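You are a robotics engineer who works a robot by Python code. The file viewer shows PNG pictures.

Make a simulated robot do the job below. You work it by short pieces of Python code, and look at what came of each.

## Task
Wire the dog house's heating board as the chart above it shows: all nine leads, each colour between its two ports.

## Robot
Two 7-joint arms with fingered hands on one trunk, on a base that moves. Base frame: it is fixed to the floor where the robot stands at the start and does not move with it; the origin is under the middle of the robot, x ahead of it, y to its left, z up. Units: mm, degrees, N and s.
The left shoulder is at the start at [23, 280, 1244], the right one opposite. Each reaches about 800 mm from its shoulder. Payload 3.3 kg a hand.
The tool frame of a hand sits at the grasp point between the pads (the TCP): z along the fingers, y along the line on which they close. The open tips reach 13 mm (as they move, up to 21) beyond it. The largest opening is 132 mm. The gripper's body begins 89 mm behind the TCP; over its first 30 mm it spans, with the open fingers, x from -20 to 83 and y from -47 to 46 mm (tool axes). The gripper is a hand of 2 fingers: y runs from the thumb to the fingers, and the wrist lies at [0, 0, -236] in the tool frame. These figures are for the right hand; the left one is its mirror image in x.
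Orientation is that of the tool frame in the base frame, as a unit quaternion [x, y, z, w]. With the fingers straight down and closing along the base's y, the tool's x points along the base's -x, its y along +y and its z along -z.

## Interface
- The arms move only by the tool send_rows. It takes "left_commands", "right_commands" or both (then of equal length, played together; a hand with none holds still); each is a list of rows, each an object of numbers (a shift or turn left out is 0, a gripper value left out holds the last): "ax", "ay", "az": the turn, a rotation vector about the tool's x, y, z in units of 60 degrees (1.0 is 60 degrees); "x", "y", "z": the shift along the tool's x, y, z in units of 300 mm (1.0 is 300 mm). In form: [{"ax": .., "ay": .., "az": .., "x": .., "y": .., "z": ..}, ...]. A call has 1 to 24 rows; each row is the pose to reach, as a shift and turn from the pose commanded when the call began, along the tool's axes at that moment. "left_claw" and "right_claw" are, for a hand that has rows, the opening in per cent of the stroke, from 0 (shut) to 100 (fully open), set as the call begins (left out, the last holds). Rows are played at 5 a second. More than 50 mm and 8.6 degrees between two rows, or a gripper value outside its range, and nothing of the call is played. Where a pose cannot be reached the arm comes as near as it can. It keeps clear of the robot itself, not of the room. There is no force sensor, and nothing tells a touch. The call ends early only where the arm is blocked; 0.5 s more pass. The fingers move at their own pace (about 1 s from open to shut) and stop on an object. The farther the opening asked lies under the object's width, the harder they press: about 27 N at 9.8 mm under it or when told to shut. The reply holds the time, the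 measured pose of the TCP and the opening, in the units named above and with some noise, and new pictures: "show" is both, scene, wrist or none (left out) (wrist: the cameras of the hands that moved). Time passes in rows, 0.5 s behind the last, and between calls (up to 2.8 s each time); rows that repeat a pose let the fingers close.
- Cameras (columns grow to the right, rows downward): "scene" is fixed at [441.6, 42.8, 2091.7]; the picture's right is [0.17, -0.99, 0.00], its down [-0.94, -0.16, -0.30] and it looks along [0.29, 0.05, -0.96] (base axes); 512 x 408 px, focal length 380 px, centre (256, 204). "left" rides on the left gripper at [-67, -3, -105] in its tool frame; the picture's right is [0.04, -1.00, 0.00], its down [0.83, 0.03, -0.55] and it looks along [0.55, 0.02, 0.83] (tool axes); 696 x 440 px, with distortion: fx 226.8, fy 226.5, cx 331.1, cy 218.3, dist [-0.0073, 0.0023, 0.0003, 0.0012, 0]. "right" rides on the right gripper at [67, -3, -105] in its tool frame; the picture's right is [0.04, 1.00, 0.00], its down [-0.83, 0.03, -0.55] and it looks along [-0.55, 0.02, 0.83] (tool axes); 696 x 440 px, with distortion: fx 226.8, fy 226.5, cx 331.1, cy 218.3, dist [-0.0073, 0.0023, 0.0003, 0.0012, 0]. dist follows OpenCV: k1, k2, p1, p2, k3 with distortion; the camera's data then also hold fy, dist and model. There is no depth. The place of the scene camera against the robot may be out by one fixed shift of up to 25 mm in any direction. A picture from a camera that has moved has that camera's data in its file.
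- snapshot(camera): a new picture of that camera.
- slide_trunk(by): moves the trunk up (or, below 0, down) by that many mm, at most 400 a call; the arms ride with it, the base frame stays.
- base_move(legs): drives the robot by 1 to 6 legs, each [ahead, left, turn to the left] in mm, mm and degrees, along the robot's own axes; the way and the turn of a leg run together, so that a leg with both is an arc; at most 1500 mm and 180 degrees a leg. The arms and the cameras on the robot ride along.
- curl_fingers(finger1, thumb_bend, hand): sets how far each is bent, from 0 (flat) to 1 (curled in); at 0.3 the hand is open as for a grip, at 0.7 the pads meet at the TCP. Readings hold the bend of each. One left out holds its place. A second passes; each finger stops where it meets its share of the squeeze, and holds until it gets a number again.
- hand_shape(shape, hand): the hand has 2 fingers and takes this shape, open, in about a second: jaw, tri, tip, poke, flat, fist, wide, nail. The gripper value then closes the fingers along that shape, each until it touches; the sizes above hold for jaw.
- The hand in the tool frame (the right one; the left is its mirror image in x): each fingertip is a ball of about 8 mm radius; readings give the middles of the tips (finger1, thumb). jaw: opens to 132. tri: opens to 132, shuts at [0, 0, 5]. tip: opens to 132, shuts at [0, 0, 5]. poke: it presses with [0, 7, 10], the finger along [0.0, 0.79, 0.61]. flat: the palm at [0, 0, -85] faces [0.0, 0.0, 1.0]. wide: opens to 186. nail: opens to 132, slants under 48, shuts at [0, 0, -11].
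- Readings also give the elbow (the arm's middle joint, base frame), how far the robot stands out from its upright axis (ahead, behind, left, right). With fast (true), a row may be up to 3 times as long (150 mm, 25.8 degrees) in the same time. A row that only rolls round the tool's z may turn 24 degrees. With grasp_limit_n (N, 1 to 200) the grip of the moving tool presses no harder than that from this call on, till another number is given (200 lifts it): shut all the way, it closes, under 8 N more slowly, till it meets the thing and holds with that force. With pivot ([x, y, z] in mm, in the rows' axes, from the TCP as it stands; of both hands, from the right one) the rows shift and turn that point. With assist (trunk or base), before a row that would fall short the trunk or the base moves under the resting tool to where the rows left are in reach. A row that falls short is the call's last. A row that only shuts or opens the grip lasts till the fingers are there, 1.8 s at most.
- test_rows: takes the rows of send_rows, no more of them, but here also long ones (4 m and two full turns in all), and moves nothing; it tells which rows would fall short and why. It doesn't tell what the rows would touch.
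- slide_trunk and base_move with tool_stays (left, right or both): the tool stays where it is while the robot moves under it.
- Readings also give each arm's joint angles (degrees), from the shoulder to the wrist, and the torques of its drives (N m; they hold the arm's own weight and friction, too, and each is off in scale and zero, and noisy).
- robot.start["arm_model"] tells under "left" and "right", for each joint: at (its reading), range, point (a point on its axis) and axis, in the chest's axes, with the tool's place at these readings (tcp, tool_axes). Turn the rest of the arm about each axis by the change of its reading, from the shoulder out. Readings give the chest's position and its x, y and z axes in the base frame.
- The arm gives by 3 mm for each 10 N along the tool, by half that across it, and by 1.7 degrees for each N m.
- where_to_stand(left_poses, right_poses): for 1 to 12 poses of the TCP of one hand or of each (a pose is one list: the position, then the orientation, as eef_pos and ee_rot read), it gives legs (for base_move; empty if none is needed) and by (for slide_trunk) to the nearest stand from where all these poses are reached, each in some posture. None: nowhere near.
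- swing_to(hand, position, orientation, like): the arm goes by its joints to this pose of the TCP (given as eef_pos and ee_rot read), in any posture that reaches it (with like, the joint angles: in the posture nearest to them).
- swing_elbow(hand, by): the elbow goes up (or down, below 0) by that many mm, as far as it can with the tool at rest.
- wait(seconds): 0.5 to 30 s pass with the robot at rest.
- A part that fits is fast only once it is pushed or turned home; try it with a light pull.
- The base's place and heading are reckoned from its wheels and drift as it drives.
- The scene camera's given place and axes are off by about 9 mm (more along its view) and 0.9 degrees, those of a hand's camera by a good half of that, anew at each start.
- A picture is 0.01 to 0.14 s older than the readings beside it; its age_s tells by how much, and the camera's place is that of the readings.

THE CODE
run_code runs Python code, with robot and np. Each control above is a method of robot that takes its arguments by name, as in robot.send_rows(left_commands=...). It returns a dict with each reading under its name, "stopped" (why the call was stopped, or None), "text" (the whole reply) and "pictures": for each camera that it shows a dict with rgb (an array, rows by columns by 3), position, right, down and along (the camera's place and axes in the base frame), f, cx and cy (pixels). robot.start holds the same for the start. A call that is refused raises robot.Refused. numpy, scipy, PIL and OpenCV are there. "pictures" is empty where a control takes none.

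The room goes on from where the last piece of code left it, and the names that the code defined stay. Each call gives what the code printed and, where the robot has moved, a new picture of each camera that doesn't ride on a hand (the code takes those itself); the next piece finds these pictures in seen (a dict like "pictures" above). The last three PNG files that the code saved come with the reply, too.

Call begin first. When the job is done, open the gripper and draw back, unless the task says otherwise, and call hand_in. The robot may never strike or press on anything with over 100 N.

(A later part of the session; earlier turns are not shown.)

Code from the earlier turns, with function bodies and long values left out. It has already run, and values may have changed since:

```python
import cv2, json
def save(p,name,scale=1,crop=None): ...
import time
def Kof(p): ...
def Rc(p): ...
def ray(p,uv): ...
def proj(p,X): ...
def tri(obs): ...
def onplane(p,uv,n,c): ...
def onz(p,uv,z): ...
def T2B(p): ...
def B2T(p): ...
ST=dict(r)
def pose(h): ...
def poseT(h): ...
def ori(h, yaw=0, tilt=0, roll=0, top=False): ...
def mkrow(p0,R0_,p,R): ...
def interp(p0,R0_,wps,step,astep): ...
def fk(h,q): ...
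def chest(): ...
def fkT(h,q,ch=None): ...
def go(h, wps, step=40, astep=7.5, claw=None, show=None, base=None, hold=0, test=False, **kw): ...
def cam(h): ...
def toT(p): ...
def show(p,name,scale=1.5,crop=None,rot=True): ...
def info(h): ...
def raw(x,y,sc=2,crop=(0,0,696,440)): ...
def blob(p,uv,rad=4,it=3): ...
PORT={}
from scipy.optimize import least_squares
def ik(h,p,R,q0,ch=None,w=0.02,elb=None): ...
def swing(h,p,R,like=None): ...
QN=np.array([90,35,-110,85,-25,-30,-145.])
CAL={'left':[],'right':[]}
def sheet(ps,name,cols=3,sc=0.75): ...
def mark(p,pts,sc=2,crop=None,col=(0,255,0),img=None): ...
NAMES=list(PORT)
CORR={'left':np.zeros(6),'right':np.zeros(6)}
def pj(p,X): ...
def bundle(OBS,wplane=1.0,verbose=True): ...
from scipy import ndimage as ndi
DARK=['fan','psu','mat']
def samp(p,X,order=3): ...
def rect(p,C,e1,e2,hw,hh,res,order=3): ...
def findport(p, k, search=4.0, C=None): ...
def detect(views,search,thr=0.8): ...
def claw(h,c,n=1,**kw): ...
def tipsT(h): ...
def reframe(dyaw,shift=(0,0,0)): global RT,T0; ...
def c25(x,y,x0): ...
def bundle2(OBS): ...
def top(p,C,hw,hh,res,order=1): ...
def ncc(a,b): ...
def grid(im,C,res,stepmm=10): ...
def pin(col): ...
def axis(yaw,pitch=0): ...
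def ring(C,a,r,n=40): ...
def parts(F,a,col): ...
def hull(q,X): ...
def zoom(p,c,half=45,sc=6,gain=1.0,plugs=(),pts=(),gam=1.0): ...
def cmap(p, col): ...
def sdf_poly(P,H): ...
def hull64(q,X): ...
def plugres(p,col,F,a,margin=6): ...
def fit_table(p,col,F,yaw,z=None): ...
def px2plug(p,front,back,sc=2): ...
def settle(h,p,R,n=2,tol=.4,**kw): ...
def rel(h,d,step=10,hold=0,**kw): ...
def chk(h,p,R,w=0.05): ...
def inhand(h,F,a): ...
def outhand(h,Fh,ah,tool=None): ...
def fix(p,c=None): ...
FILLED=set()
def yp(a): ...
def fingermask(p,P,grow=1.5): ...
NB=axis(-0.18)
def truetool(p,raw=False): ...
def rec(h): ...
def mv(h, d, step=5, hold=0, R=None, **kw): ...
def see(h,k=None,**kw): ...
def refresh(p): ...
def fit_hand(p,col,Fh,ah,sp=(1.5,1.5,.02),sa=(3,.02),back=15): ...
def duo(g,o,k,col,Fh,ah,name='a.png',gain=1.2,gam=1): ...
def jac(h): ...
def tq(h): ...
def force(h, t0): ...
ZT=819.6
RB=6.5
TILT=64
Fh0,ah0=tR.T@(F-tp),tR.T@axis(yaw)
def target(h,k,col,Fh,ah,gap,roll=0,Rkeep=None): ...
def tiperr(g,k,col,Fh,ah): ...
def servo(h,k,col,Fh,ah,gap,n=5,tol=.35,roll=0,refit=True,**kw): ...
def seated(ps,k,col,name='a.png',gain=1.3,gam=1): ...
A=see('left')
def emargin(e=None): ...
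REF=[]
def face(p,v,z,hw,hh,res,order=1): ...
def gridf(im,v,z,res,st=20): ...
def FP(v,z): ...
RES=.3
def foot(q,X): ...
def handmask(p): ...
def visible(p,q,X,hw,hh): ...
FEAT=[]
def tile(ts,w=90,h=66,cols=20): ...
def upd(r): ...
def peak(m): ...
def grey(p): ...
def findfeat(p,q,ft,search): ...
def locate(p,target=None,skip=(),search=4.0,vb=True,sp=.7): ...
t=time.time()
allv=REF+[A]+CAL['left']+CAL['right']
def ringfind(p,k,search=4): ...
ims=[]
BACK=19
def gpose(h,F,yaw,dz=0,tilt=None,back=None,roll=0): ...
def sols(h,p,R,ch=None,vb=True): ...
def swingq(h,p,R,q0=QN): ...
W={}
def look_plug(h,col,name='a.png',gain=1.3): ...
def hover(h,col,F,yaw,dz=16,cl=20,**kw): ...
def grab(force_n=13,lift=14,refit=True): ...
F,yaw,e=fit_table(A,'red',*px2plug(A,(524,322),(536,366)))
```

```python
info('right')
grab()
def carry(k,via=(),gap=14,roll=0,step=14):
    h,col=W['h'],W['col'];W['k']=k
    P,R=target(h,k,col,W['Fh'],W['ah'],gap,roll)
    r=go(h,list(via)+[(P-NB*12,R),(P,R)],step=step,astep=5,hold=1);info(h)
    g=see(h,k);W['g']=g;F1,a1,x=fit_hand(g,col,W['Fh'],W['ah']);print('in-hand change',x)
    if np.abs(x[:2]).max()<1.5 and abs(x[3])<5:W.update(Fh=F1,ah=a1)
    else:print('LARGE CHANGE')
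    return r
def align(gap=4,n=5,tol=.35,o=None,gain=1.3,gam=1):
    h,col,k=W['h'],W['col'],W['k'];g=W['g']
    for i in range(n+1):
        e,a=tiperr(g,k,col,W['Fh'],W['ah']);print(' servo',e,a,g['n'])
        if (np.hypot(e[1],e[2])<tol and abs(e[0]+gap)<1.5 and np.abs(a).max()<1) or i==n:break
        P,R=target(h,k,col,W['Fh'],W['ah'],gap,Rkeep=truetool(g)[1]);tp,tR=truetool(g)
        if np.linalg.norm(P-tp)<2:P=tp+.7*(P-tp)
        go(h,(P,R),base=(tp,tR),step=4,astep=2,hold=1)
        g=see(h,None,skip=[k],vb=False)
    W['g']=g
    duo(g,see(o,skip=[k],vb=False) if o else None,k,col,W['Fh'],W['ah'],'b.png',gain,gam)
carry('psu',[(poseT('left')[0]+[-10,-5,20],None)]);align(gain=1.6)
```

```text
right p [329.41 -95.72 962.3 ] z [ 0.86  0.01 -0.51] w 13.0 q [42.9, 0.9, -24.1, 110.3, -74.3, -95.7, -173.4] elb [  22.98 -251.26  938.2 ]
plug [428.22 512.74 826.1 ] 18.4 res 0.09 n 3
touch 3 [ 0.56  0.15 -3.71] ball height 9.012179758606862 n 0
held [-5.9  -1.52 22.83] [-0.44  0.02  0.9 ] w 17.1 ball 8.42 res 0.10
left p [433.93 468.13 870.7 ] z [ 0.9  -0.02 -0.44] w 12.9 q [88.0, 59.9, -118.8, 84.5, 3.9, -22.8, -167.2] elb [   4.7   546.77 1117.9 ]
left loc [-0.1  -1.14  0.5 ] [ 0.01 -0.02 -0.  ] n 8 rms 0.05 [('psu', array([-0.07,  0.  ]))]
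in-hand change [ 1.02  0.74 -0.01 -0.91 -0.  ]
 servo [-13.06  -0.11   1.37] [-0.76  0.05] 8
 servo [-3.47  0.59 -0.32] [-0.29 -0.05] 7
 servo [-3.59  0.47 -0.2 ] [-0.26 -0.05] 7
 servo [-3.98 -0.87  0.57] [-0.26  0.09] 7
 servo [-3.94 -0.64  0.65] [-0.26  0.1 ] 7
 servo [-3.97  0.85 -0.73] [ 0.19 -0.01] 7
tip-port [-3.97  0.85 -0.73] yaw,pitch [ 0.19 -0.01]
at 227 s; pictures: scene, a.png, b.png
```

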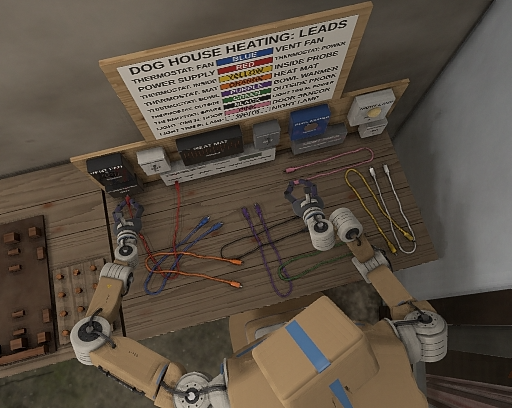

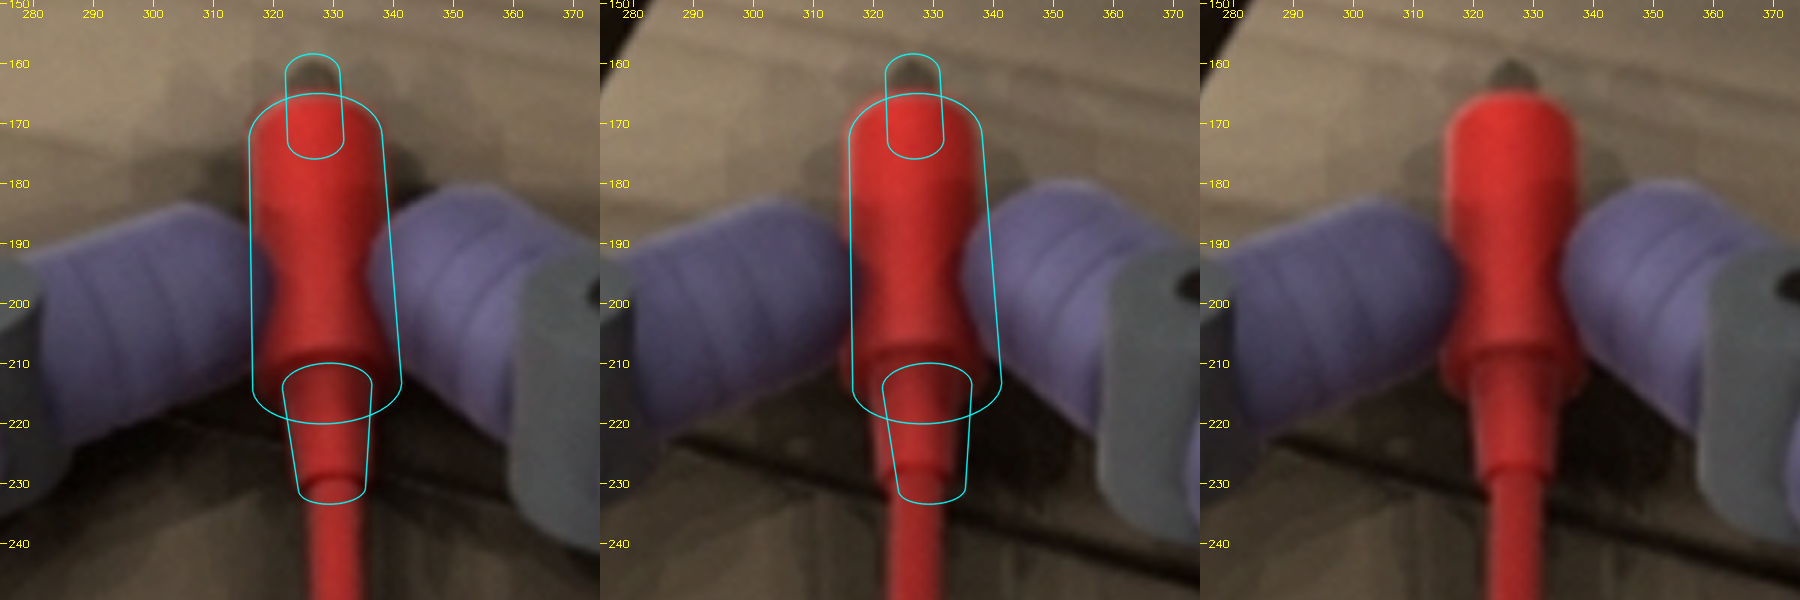

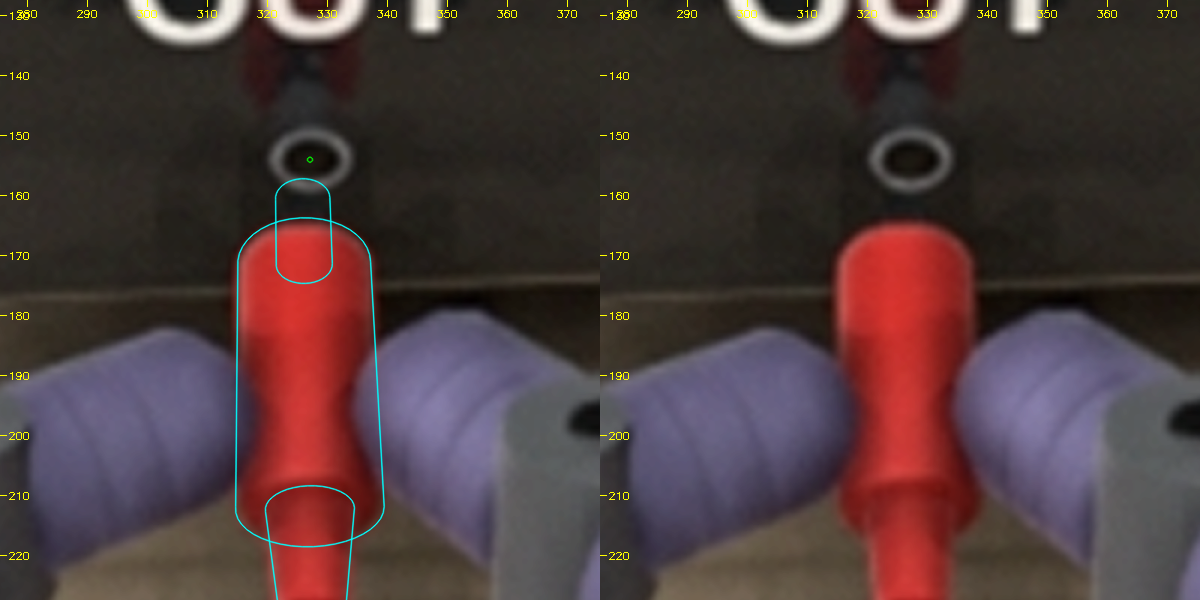

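```python
def depth(g):
    F1,a1,x=fit_hand(g,W['col'],W['Fh'],W['ah'],sp=(4,1.5,.02));return tiperr(g,W['k'],W['col'],F1,a1)[0],x
def push(fmax=17,gain=1.4,strong=24):
    h,col,k=W['h'],W['col'],W['k'];g=W['g'];lp=pin(col)[1];ims=[]
    e,a=tiperr(g,k,col,W['Fh'],W['ah']);t0=tq(h);W['t0']=t0;W['adv']=0
    for i in range(4):
        d=np.array([max(-e[0]-1.2,0),-.6*e[1],-.6*e[2]])
        if i>0 and np.hypot(e[1],e[2])<.8:break
        mv(h,d,hold=0);g=see(h,None,skip=[k],vb=False);e,a=tiperr(g,k,col,W['Fh'],W['ah']);print(' near',e)
    t0=tq(h);W['t0']=t0;W['e0']=e[0];hard=False;ok=False
    for i in range(12):
        st=3.5 if i<3 else 2.5
        kw=dict(claw=0,grasp_limit_n=strong) if hard else {}
        mv(h,NB*st+np.array([0,-.4*e[1],-.4*e[2]])*(i<2),**kw);W['adv']+=st
        f=force(h,t0);g=see(h,None,skip=[k],vb=False);e,a=tiperr(g,k,col,W['Fh'],W['ah']);ed,x=depth(g)
        print(' f',f,'hand',e,'plug',ed,'slip %.1f yaw %.1f'%(x[0],x[3]));ims.append(zoom(g,np.array([325,190]),45,5,gain))
        if ed[0]>2.5:hard=True
        if ed[0]<2 and f[0]>7:print('NOT IN');break
        if f[0]>fmax and ed[0]>lp-2:ok=True;break
        if f[0]>fmax+8 or x[0]<-8:print('STUCK');break
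    W['g']=g;W['e']=e;sheet(ims,'a.png',4,1);return ok
def release(o=None,cl=19,gain=1.4,gam=1,back=(-20,0,10)):
    h,col,k=W['h'],W['col'],W['k']
    over=W['adv']-(W['e'][0]-W['e0']);mv(h,-NB*max(over-2.5,0),step=4);print('unloaded',over,force(h,W['t0']))
    claw(h,cl,3);mv(h,back,step=8,hold=1);FILLED.add(k)
    g=see(h);W['g']=g;ps=[g]+([see(o)] if o else [])
    f=plugres(g,col,PORT[k],NB,4);s=least_squares(lambda x:f(PORT[k]-x[0]*NB,axis(x[1]-.18)),[0,0.]);print('gap estimate',s.x)
    ims=[]
    for p in ps:
        q=fix(p);d=(PORT[k]-q['position'])@q['along'];half=int(np.clip(round(30*227/d/5)*5,15,60));sc=500//(2*half)+1
        for ov in(1,0):ims.append(cv2.resize(zoom(p,pj(q,PORT[k]-12*NB),half,sc,gain,[(PORT[k],NB,col)]*ov,(),gam),(480,480)))
    sheet(ims,'b.png',len(ims),1)
if push():release()
```

```text
near [-1.09 -0.96 -0.82]
 near [-2.22 -0.22 -0.96]
 near [-0.9  -0.23  0.14]
 f [ 3.28  0.02 -0.88] hand [ 1.97 -0.04  0.07] plug [1.52 0.04 0.06] slip -0.4 yaw 0.2
 f [ 6.43  0.48 -0.7 ] hand [4.92 0.86 0.42] plug [3.42 0.01 0.41] slip -1.5 yaw -0.7
 f [10.62  1.28 -1.33] hand [7.08 0.5  0.63] plug [ 4.39 -0.01  0.63] slip -2.7 yaw -0.9
 f [12.52  1.28 -1.41] hand [8.05 0.34 0.03] plug [5.33 0.03 0.03] slip -2.7 yaw -0.6
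 f [ 8.34  0.84 -0.27] hand [11.63  0.27  0.56] plug [10.23  0.06  0.56] slip -1.4 yaw -0.5
 f [13.65  2.39 -1.96] hand [12.33  0.37  0.77] plug [10.56  0.02  0.77] slip -1.8 yaw -0.6
 f [17.13  2.82 -3.45] hand [12.59  0.35  0.7 ] plug [10.55  0.06  0.71] slip -2.0 yaw -0.5
unloaded 7.008926396119477 [ 4.46  1.7  -0.62]
left loc [-0.6   0.21  0.7 ] [-0.   -0.03 -0.02] n 8 rms 0.03 []
gap estimate [-1.51 -0.31]
at 236 s; pictures: scene, a.png, b.png
```

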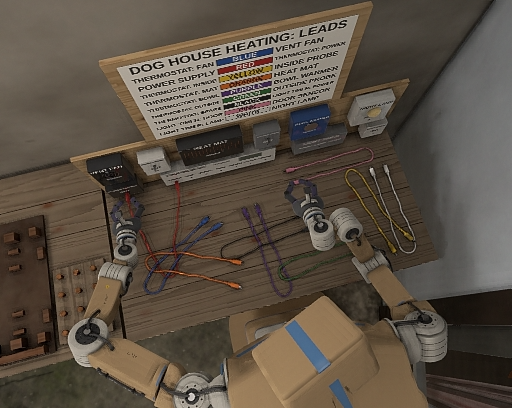

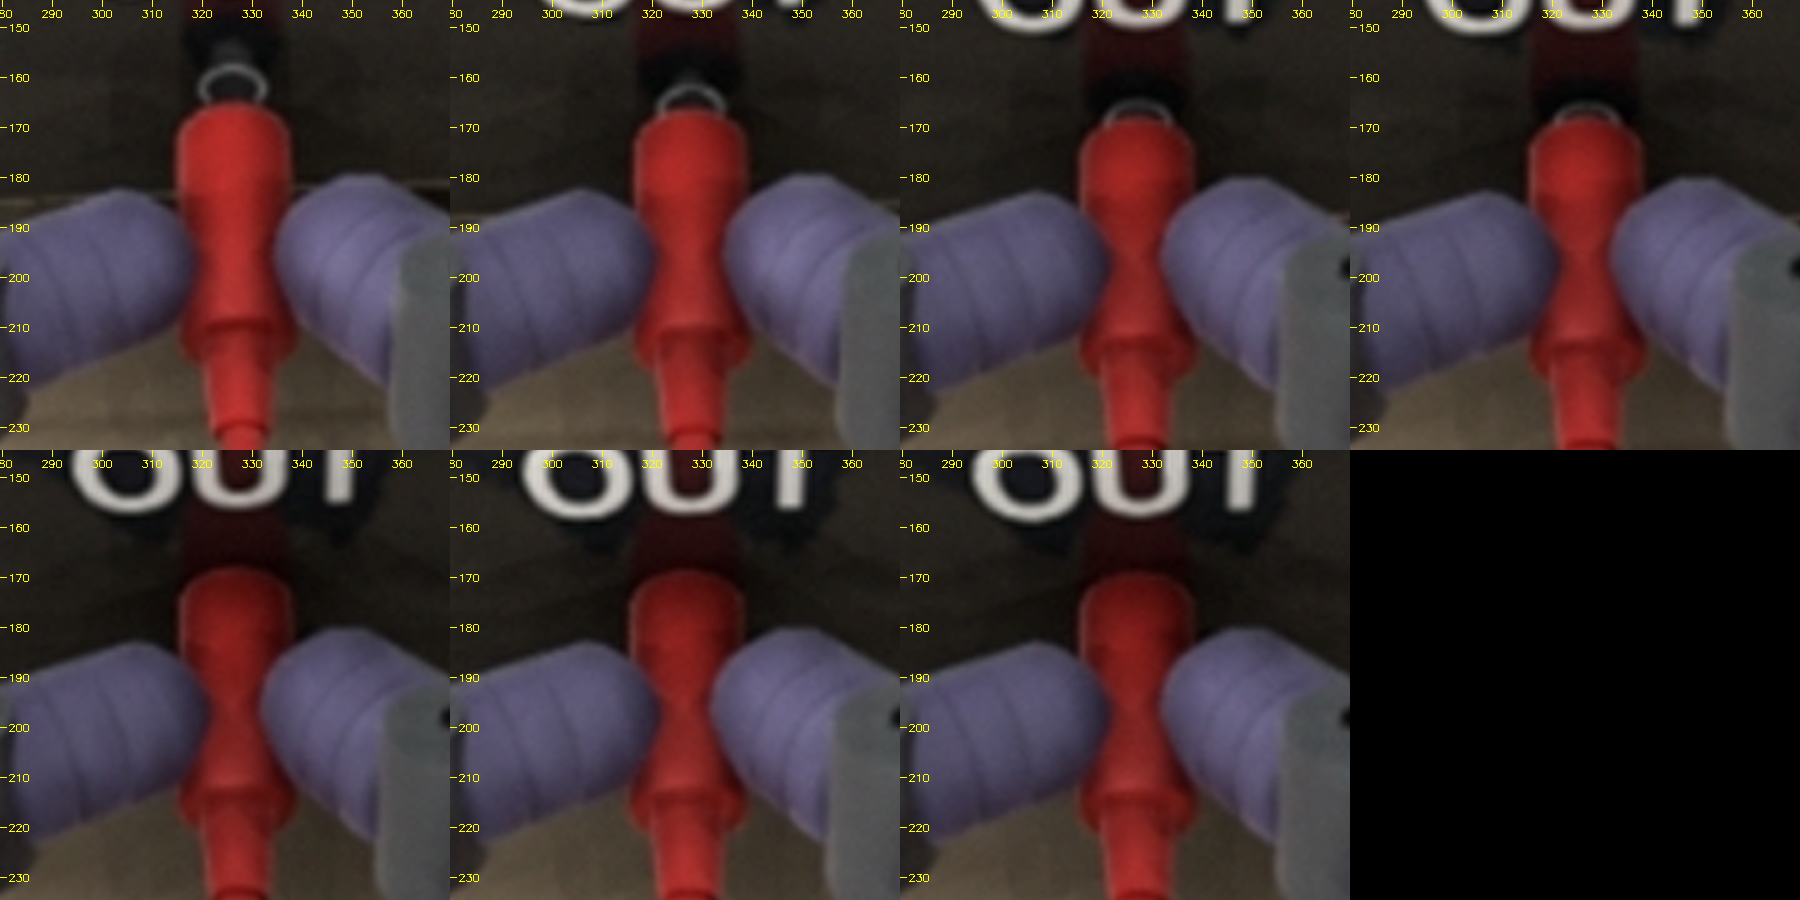

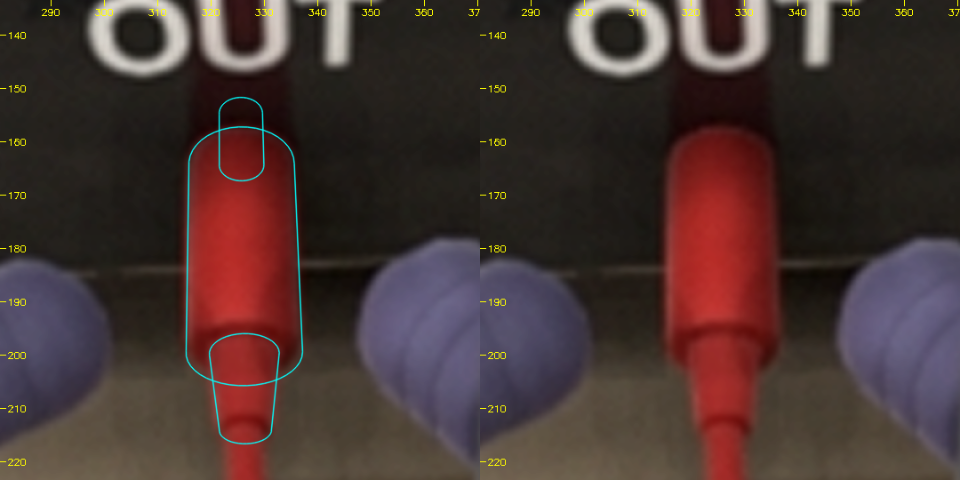

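```python
mv('left',[-40,0,60],step=15)
go('left',(np.array([300,400,960]),ori('left',0,50,top=True)),claw=60)
for F,yaw in(((380,-103),91),((380,-103),75),((380,-103),65),((432,-101),55),((432,-101),45)):
    G=np.array([F[0],F[1]-15,0]);print(F,yaw);sols('right',*gpose('right',G+BACK*axis(yaw),yaw,0))
for k in('door','ldoor','lamp','llamp'):
    print(k);sols('right',*target('right',k,'pink',np.array([5,0,21]),np.array([.44,0,.9]),0))
```

```text
(380, -103) 91
(380, -103) 75
   [  74.   16. -103.   22.  -17.   63.  147.] elb [  82. -312. 1052.] margin 20 wall 234
(380, -103) 65
   [  82.   25. -136.   50.   30.   34. -171.] elb [  73. -363. 1079.] margin 1 wall 180
   [ 64.  24. -57.  38. -52.  27. 117.] elb [  61. -351. 1030.] margin 32 wall 187
   [ 68.  29. -80.  49. -30.  34. 139.] elb [  56. -374. 1042.] margin 33 wall 162
(432, -101) 55
   [  79.   20. -132.   40.   25.   29. -166.] elb [  80. -335. 1065.] margin 6 wall 211
   [ 67.  18. -60.  31. -42.  24. 124.] elb [  73. -323. 1036.] margin 29 wall 220
   [ 68.  22. -75.  38. -29.  28. 140.] elb [  69. -338. 1038.] margin 32 wall 203
(432, -101) 45
   [  84.   24. -131.   59.   19.    9. -169.] elb [  78. -357. 1088.] margin 3 wall 188
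   [ 48.  14. -16.  50. -50. -13. 107.] elb [  34. -316.  968.] margin 34 wall 212
   [ 46.   6.   5.  47. -55. -26.  92.] elb [  33. -287.  958.] margin 29 wall 240
   [ 62.  28. -71.  59. -22.   8. 148.] elb [  46. -369. 1018.] margin 24 wall 163
door
   [  88.   52. -123.   71.    5.  -14. -162.] elb [   3. -469. 1117.] margin 10 wall 47
   [ 35.  28.   4.  68. -32. -31. 119.] elb [ -27. -391.  948.] margin 51 wall 113
   [  82.   54. -110.   71.    1.  -14. -169.] elb [  -6. -474. 1101.] margin 3 wall 38
   [ 37.  17.  23.  67. -34. -39.  99.] elb [ -12. -347.  934.] margin 40 wall 163
   [ 49.  51. -49.  70. -16. -17. 159.] elb [ -33. -464. 1023.] margin 13 wall 38
ldoor
   [  90.   39. -122.   84.   -2.  -38. -155.] elb [  48. -421. 1123.] margin 17 wall 113
   [ 32.  19. -15.  84. -10. -45. 120.] elb [ -29. -340.  919.] margin 42 wall 163
   [  83.   42. -110.   84.   -3.  -38. -163.] elb [  38. -430. 1100.] margin 9 wall 100
   [ 30.   8.  -2.  84. -10. -47. 103.] elb [ -30. -292.  904.] margin 31 wall 210
   [ 44.  36. -46.  84.  -9. -42. 151.] elb [ -11. -409.  976.] margin 21 wall 101
lamp
   [ 105.   55. -115.   87.  -18.  -23. -159.] elb [  -9. -479. 1175.] margin 13 wall 32
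   [ 45.  20.  13.  83. -47. -56. 125.] elb [  14. -358.  965.] margin 37 wall 161
   [  92.   57.  -94.   87.  -24.  -25. -167.] elb [ -13. -484. 1143.] margin 5 wall 25
   [ 46.   7.  28.  85. -40. -65. 102.] elb [  29. -302.  957.] margin 30 wall 223
   [ -57.  137.   28.   88.   -3.  -20. -139.] elb [   9. -445. 1239.] margin 9 wall 73
   [ 55.  47. -31.  85. -41. -37. 164.] elb [ -12. -457. 1039.] margin 8 wall 53
llamp
   [  90.   32. -121.   85.   -7.  -44. -149.] elb [  69. -389. 1123.] margin 23 wall 152
   [ 34.  17. -27.  85.   0. -48. 120.] elb [ -19. -325.  920.] margin 40 wall 182
   [ 30.   6. -13.  85.   2. -48. 102.] elb [ -27. -277.  904.] margin 29 wall 226
   [ 44.  29. -48.  85.  -3. -48. 146.] elb [   1. -376.  962.] margin 26 wall 139
at 238 s; pictures: scene
```

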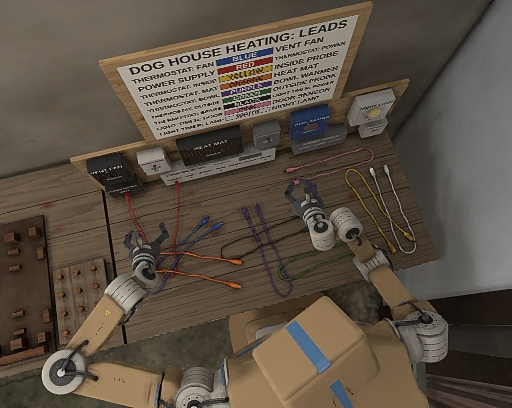

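```python
QD=np.array([48,22,-35,70,-30,-20,130.])
def tclear(pts):
    # least clearance of elbow and forearm over the table top and edge
    c=1e9
    for a,b,r in((pts[2],pts[3],55),(pts[3],pts[4],48),(pts[4],pts[5],48)):
        for t in np.linspace(0,1,8):
            p=a+t*(b-a);c=min(c,np.hypot(max(-30-p[0],0),max(p[2]-820,0))-r)
    return c
def info(h):
    p,R=poseT(h);pts=fkT(h,ST[h+'_joint angles'])[2]
    print(h,'p',p.round(0),'z',R[:,2].round(2),'w',ST[h+'_width'],'q',np.round(ST[h+'_joint angles']).astype(int),'elb',B2T(ST[h+'_elbow']).round(0),'table %.0f'%tclear(pts),'wall %.0f'%emargin() if h=='right' else '')
go('right',(np.array([330,-120,1030]),ori('right',0,60,top=True)))
swingq('right',[340,-130,1030],ori('right',20,60,top=True),QD)
go('right',(np.array([350,-130,900]),ori('right',60,60,top=True)),claw=22,hold=2);info('right')
W.update(h='right',col='pink',F=np.array([380,-103,ZT+RB]),yaw=91.4);g=look_plug('right','pink')
```

```text
SHORT: right hand out of reach, approached as far as the arm can: row 1 (row 1: joint 5, 7 at its end (1 is at the shoulder); short by 26.0 mm and 0.0 degrees)
plan [ 46.   8.  -5. 111. -84. -65. 172.] 23.5 [  32. -293.  958.] 0
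Traceback (most recent call last):
  File "code51", line 14, in <module>
    swingq('right',[340,-130,1030],ori('right',20,60,top=True),QD)
    ~~~~~~^^^^^^^^^^^^^^^^^^^^^^^^^^^^^^^^^^^^^^^^^^^^^^^^^^^^^^^^
  File "code47", line 16, in swingq
    assert e<3
           ^^^
AssertionError
at 240 s; pictures: scene
```

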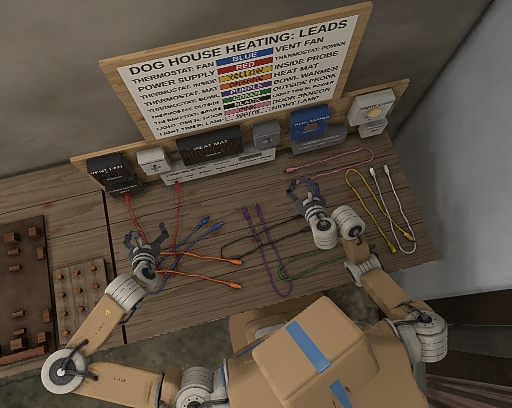

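```python
info('right')
for P,yw,tl in(([380,-150,990],40,75),([370,-130,980],50,70),([380,-200,990],20,80)):
    print(P);sols('right',P,ori('right',yw,tl,top=True))
```

```text
right p [ 330. -104.  971.] z [ 0.86  0.   -0.51] w 13.0 q [  42   -5  -16  110  -84  -98 -174] elb [  16. -218.  939.] table 64 wall 302
[380, -150, 990]
   [ 107.   45. -135.   98.   19.   -8. -172.] elb [  26. -445. 1183.] margin 0 wall 79
   [ 40.  23.  -6.  94. -59. -22. 138.] elb [  -6. -365.  949.] margin 25 wall 147
   [ -66.  142.   29.   98.   30.  -10. -165.] elb [  38. -422. 1212.] margin 0 wall 107
   [ 71.  52. -76.  99. -13.  -7. 168.] elb [  -3. -465. 1077.] margin 4 wall 48
[370, -130, 980]
   [ 107.   43. -133.   93.   14.    6. -172.] elb [  32. -437. 1186.] margin 0 wall 90
   [ 49.  28. -16.  86. -63. -12. 141.] elb [  16. -383.  984.] margin 21 wall 137
   [ -66.  144.   31.   92.   26.    4. -164.] elb [  43. -415. 1213.] margin 0 wall 116
   [ 74.  48. -74.  92. -24.   4. 165.] elb [  12. -454. 1084.] margin 7 wall 65
[380, -200, 990]
   [ 25.  16.  -1. 108. -38. -38. 128.] elb [ -55. -334.  899.] margin 36 wall 159
   [ -66.  143.   24.  108.   40.  -39. -169.] elb [  40. -421. 1210.] margin 0 wall 109
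   [ 69.  55. -85. 110.   9. -32. 166.] elb [ -19. -476. 1072.] margin 6 wall 31
at 240 s; pictures: none, as the robot has not moved
```

```python
swingq('right',[370,-130,980],ori('right',50,70,top=True),[49,28,-16,86,-63,-12,141])
go('right',(np.array([365,-125,885]),ori('right',65,64,top=True)),claw=22,hold=2);info('right')
W.update(h='right',col='pink',F=np.array([380,-103,ZT+RB]),yaw=91.4);g=look_plug('right','pink')
```

```text
plan [ 49.  30. -20.  86. -61. -10. 142.] 0.0 [  14. -391.  990.] 23
right p [ 369. -131.  979.] z [ 0.61  0.72 -0.34] w 13.1 q [ 49  30 -19  88 -62 -11 143] elb [  14. -393.  989.] table 111 wall 127
right p [ 366. -126.  887.] z [ 0.38  0.82 -0.44] w 28.4 q [ 59  27 -32  54 -68   8 117] elb [  46. -369. 1018.] table 124 wall 163
plug [ 378.28 -101.82  826.1 ] 92.6 res 0.15 n 17
at 247 s; pictures: scene, a.png
```

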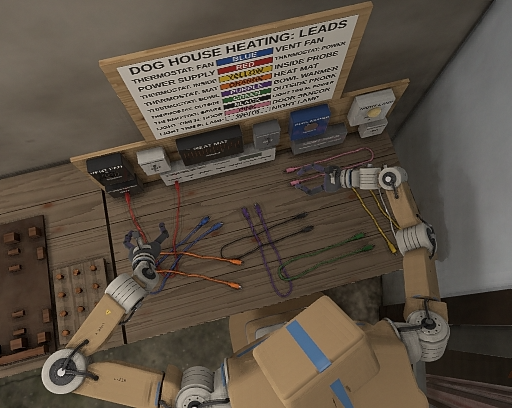

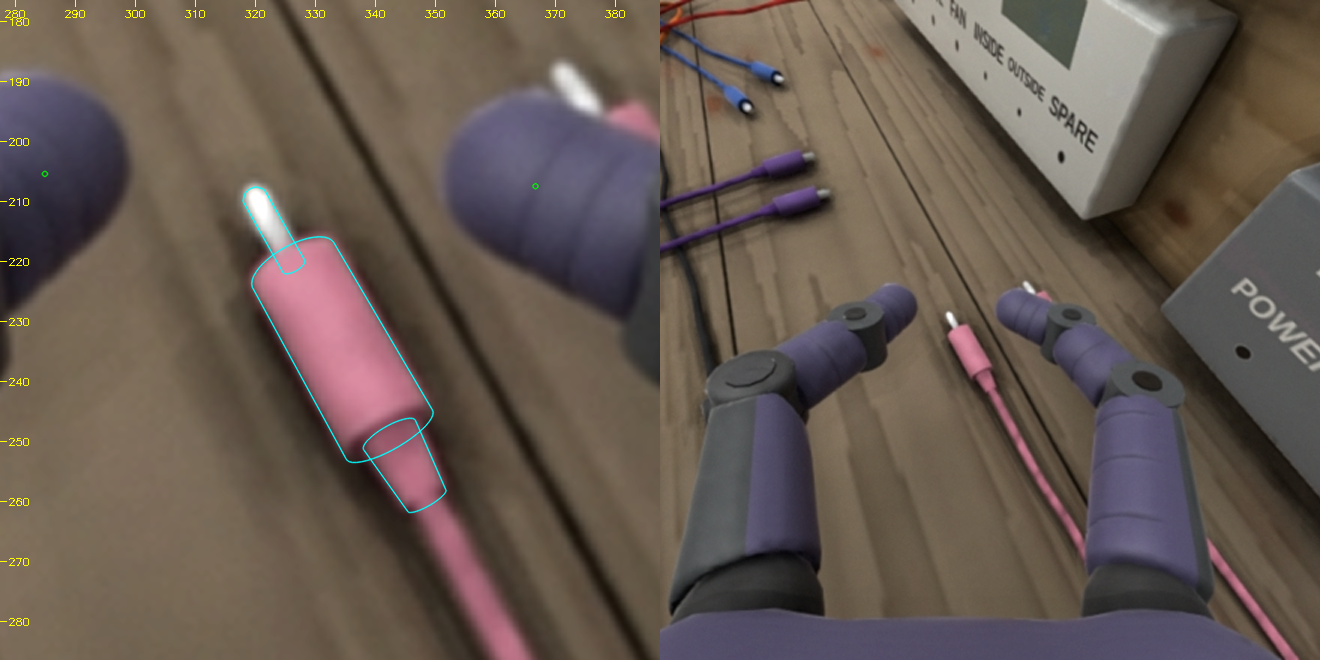

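```python
def gpose(h,F,yaw,dz=0,tilt=None,back=None,roll=0,skew=0):
    t=TILT if tilt is None else tilt
    R=ori(h,yaw+skew,t,roll,top=True);G=np.array(F,float)-(back or BACK)*axis(yaw)
    G[2]=ZT+np.interp(t,[0,20,47,64,75],[9.6,10.7,10.75,9.15,8.5])+dz
    return G-4.8*R[:,2],R
g=hover('right','pink',W['F'],W['yaw'],cl=21,skew=-20,back=17)
grab()
print(yp(W['ah']@truetool(W['g'])[1].T))
```

```text
right p [ 380. -122.  845.] z [ 0.26  0.86 -0.44] w 27.0 q [ 76  16 -85  20 -47  54 122] elb [  85. -309. 1067.] table 82 wall 238
plug [ 378.58 -101.89  826.1 ] 91.9 res 0.15 n 7
plug [ 378.8  -102.04  826.1 ] 92.2 res 0.14 n 3
touch 4 [-0.16 -1.37 -5.89] ball height 8.604242682390236 n 3
held [ 3.77 -5.52 18.7 ] [ 0.43 -0.12  0.89] w 18.2 ball 8.46 res 0.19
[78.91 -0.4 ]
at 255 s; pictures: scene, a.png
```

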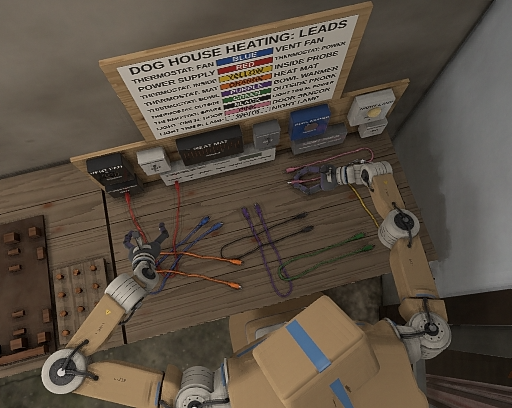

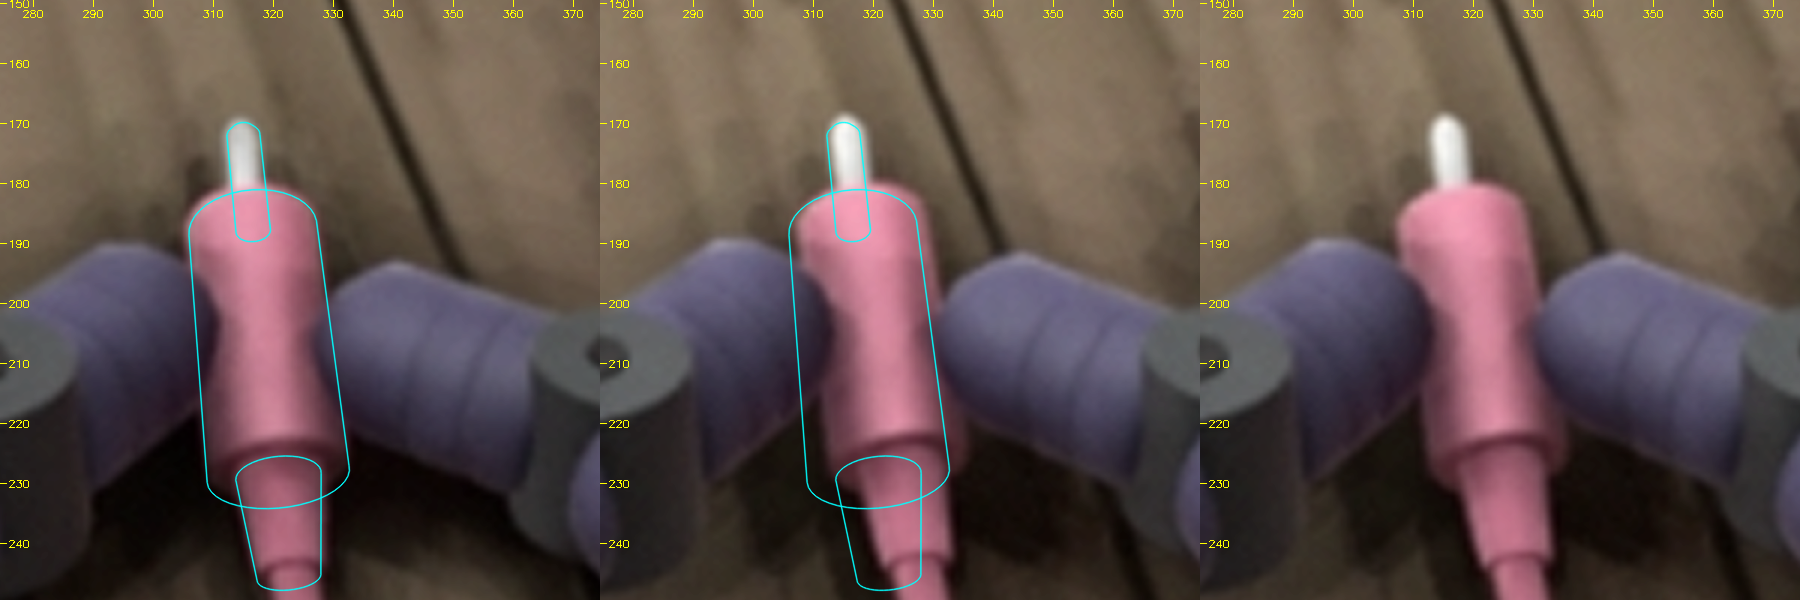

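```python
def refit(sp=(1.5,1.5,.02),sa=(4,.02)):
    F1,a1,x=fit_hand(W['g'],W['col'],W['Fh'],W['ah'],sp,sa);print('refit',x);W.update(Fh=F1,ah=a1)
refit();refit()
via=[(np.array([365,-150,870]),ori('right',55,64,top=True)),(np.array([370,-300,880]),ori('right',15,64,top=True))]
carry('door',via,step=16)
align()
sheet([W['g']],'a.png',1,1.5)
```

```text
refit [ 0.2   1.55 -0.01 -2.04 -0.  ]
refit [-0.    0.01 -0.01 -0.07 -0.  ]
right p [ 429. -438.  872.] z [ 0.89 -0.15 -0.44] w 11.1 q [ 36  43 -27  80 -15 -35 148] elb [ -49. -442.  975.] table 101 wall 53
right loc [-0.46  1.65  0.21] [ 0.03  0.11 -0.  ] n 8 rms 0.23 [('door', array([ 0.1 , -0.01]))]
in-hand change [ 0.52 -0.63 -0.    7.07 -0.  ]
LARGE CHANGE
 servo [-14.5    2.6    2.31] [-0.2  -0.27] 8
 servo [-4.68 -0.94  0.19] [-0.17  0.28] 7
 servo [-4.37 -0.53 -0.34] [-0.18 -0.2 ] 7
 servo [-3.84  0.55  0.43] [-0.24  0.16] 7
 servo [-3.75 -0.01 -0.07] [-0.19  0.19] 7
tip-port [-3.75 -0.01 -0.07] yaw,pitch [-0.19  0.19]
at 266 s; pictures: scene, b.png, a.png
```

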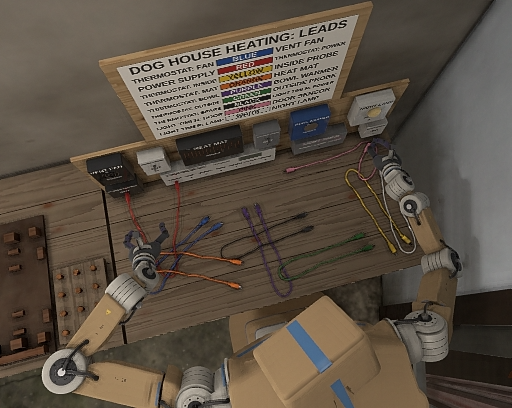

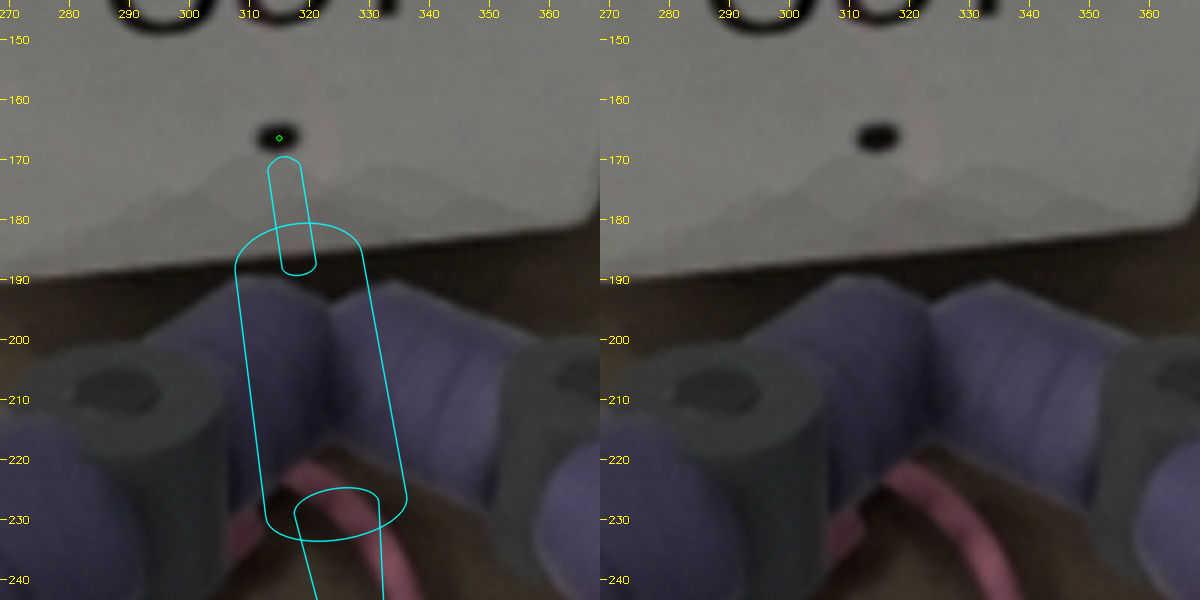

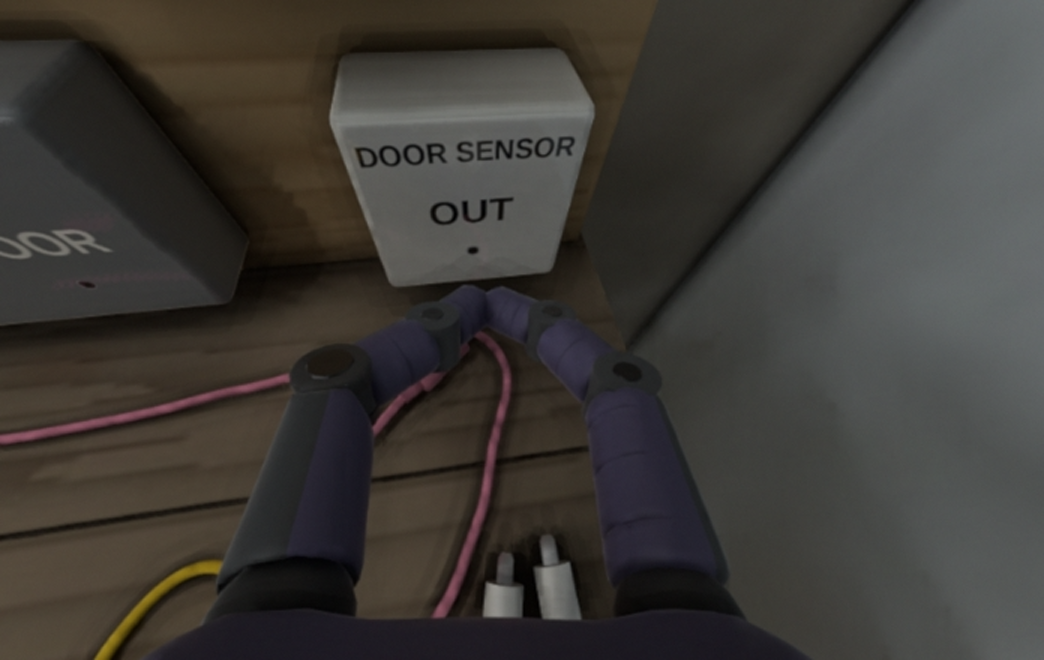

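```python
print(ST['right_width'])
go('right',(np.array([385,-370,910]),ori('right',0,60,top=True)),claw=100,step=20,hold=2);info('right')
A=see('right')
def topview(p,C,hw,hh,res=.4,gain=1.3,st=20): return grid(top(p,[C[0],C[1],ZT+5],hw,hh,res)*gain,[C[0],C[1]],res,st)
show(A,'a.png',2,rot=False)
```

```text
0.0
right p [ 385. -371.  909.] z [ 0.86 -0.01 -0.5 ] w 131.0 q [ 32  41 -11  98 -42 -46 157] elb [ -60. -440.  964.] table 93 wall 51
right loc [-0.46  0.59  0.97] [ 0.08 -0.   -0.02] n 20 rms 0.09 []
at 267 s; pictures: scene, a.png
```

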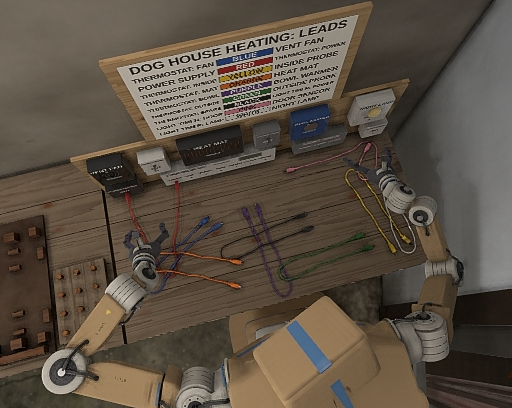

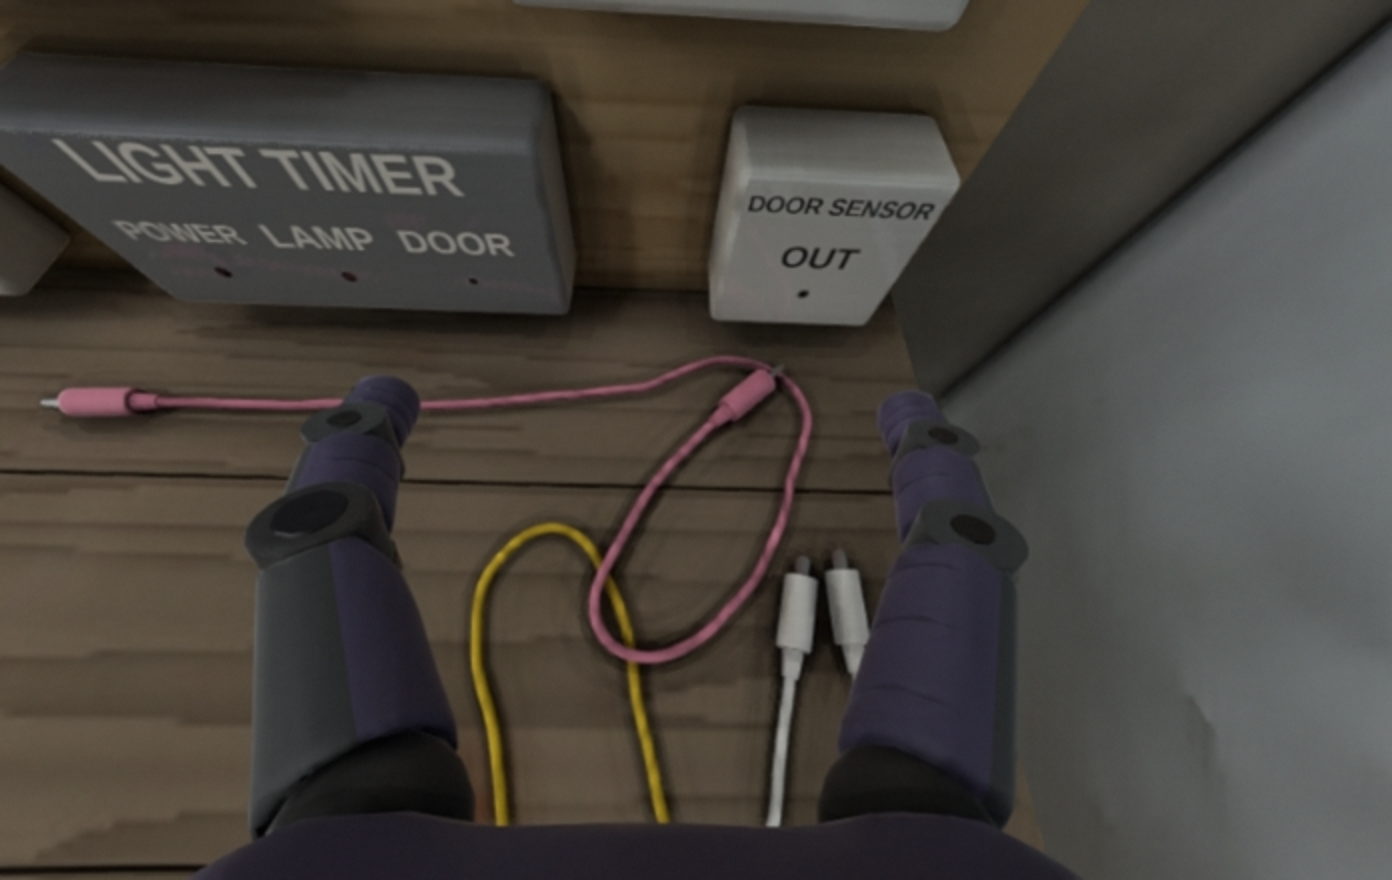

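```python
F,yaw,e=fit_table(A,'pink',*px2plug(A,(769,378),(727,410)));print(F,yaw)
sols('right',*gpose('right',F,yaw,0))
print(go('right',gpose('right',F,yaw,25),test=True)['text'])
sheet([topview(A,(400,-370),110,90,.25)],'b.png',1,1)
```

```text
[ 456.25 -429.51  826.1 ] -44.872697113570844
   [  77.   22. -101.   49.  -36.  -59. -127.] elb [  78. -339. 1067.] margin 45 wall 206
   [  82.   17. -114.   45.  -44.  -51. -111.] elb [  88. -319. 1082.] margin 33 wall 230
   [ 51.  14. -50.  48.  38. -57. 135.] elb [  36. -308.  968.] margin 37 wall 221
   [  72.   25.  -91.   52.  -25.  -64. -142.] elb [  67. -353. 1049.] margin 30 wall 188
   [ 49.   2. -23.  42.  49. -38. 106.] elb [  39. -256.  962.] margin 25 wall 273
   [  87.    8. -140.   42.  -50.  -33.  -88.] elb [  97. -281. 1096.] margin 7 wall 272
every row is in reach
right fingertips at the last pose, as now bent (base frame): [[1089.0, -302.0, 854.0], [1139.0, -163.0, 855.0]]
at 267 s; pictures: scene, b.png
```

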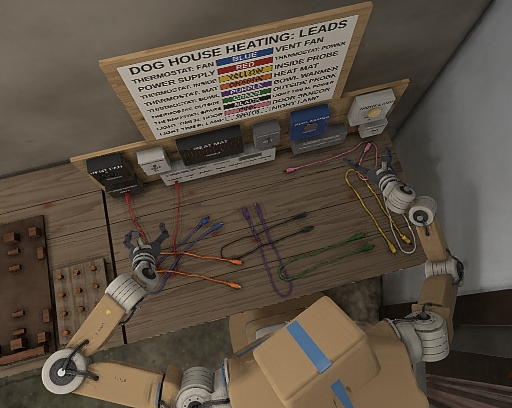

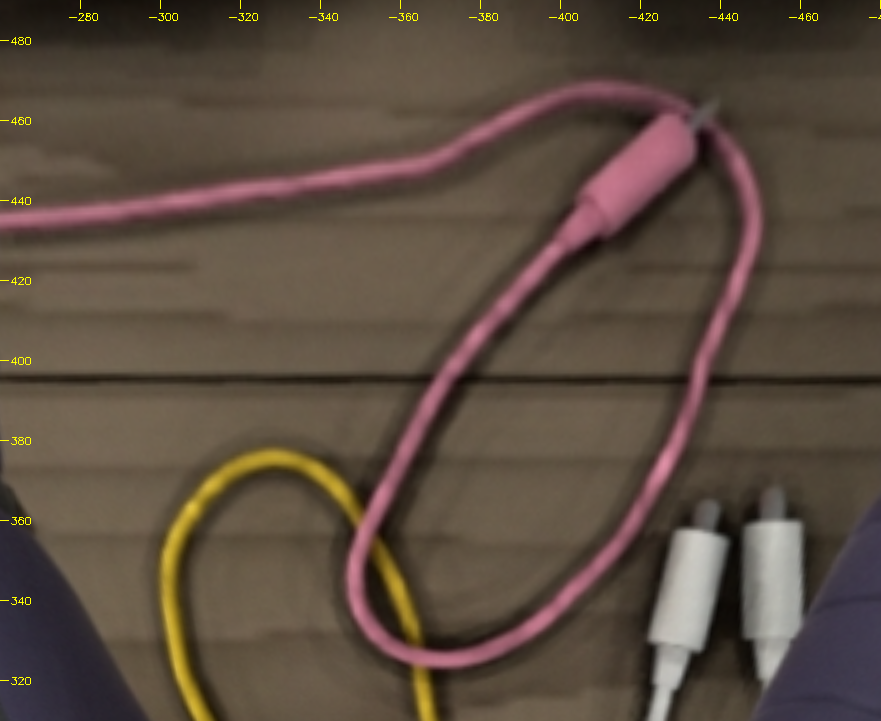

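```python
LOG=[]
def held(g=None,vb=True):
    h=W['h'];g=g or W['g'];F1,a1,x=fit_hand(g,W['col'],W['Fh'],W['ah'],(3,2,.02),(6,.02))
    LOG.append(zoom(g,np.array([325,205]),45,4,1.4))
    if vb:print('  held t=%.0f w=%.1f'%(ST['clock'],ST[h+'_width']),x[[0,1,3]],ST[h+'_fingertips'])
    return F1,a1,x
def grab(force_n=13,lift=14,press=3.5):
    h,col,kw=W['h'],W['col'],W['kw'];LOG.clear()
    go(h,gpose(h,W['F'],W['yaw'],5,**kw),base=truetool(W['g']),step=7,hold=1)
    g=look_plug(h,col,None)
    go(h,gpose(h,W['F'],W['yaw'],2,**kw),base=truetool(g),step=7,hold=1)
    t0=tq(h);n=0
    for i in range(7):
        mv(h,[0,0,-1.3]);f=force(h,t0);n+=1
        if f[2]<-press:break
    g=see(h,vb=False);tp,tR=truetool(g);print('touch',n,f,'ball height %.1f'%((tp+4.8*tR[:,2])[2]-ZT),'n',g['n'],'roll %.1f'%np.degrees(tR[2,1]))
    i0=zoom(g,np.array([325,205]),50,6,1.4)
    mv(h,[0,0,.8]);claw(h,0,2,grasp_limit_n=force_n)
    g=see(h,vb=False);tp,tR=truetool(g);hb=(tp+4.8*tR[:,2])[2]-ZT
    hb0=(lambda P,R:(P+4.8*R[:,2])[2]-ZT)(*gpose(h,W['F'],W['yaw'],0,**kw))
    z=ZT+RB if g['n']>10 else ZT+hb-hb0+RB
    F,yaw,e=fit_table(g,col,W['F'],W['yaw'],z);W.update(Fh=tR.T@(F-tp),ah=tR.T@axis(yaw),g1=g,F=F,yaw=yaw)
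    print('held',W['Fh'],W['ah'],'w',ST[h+'_width'],'ball',round(hb,2),'res %.2f'%e)
    i1=zoom(g,np.array([325,205]),50,6,1.4,[(F,axis(yaw),col)])
    mv(h,[0,0,lift],hold=1);g=see(h,vb=False);W['g']=g
    F1,a1,x=held()
    if abs(x[0])<2 and abs(x[1])<2.5 and abs(x[3])<6:W.update(Fh=F1,ah=a1)
    sheet([i0,i1,zoom(g,np.array([325,205]),50,6,1.4,[(*outhand(None,W['Fh'],W['ah'],truetool(g)),col)])],'a.png',3,1)
go('right',gpose('right',F,yaw,45),claw=18,step=18)
g=hover('right','pink',F,yaw,cl=18,back=18)
grab()
```

```text
right p [ 439. -413.  847.] z [ 0.63 -0.64 -0.44] w 23.7 q [ 54  22 -60  57  30 -67 149] elb [  38. -340.  981.] table 67 wall 189
plug [ 455.2  -428.46  826.1 ] -45.9 res 0.25 n 5
plug [ 454.91 -428.8   826.1 ] -46.8 res 0.25 n 3
touch 4 [ 1.18 -0.82 -5.64] ball height 9.1 n 3 roll -0.2
held [ 5.41 -1.73 22.27] [ 0.43 -0.05  0.9 ] w 4.0 ball 9.69 res 0.25
  held t=277 w=8.0 [-2.17  0.56  1.77] [[0.7, 11.1, 5.1], [0.3, -12.8, 5.4]]
at 277 s; pictures: scene, a.png
```

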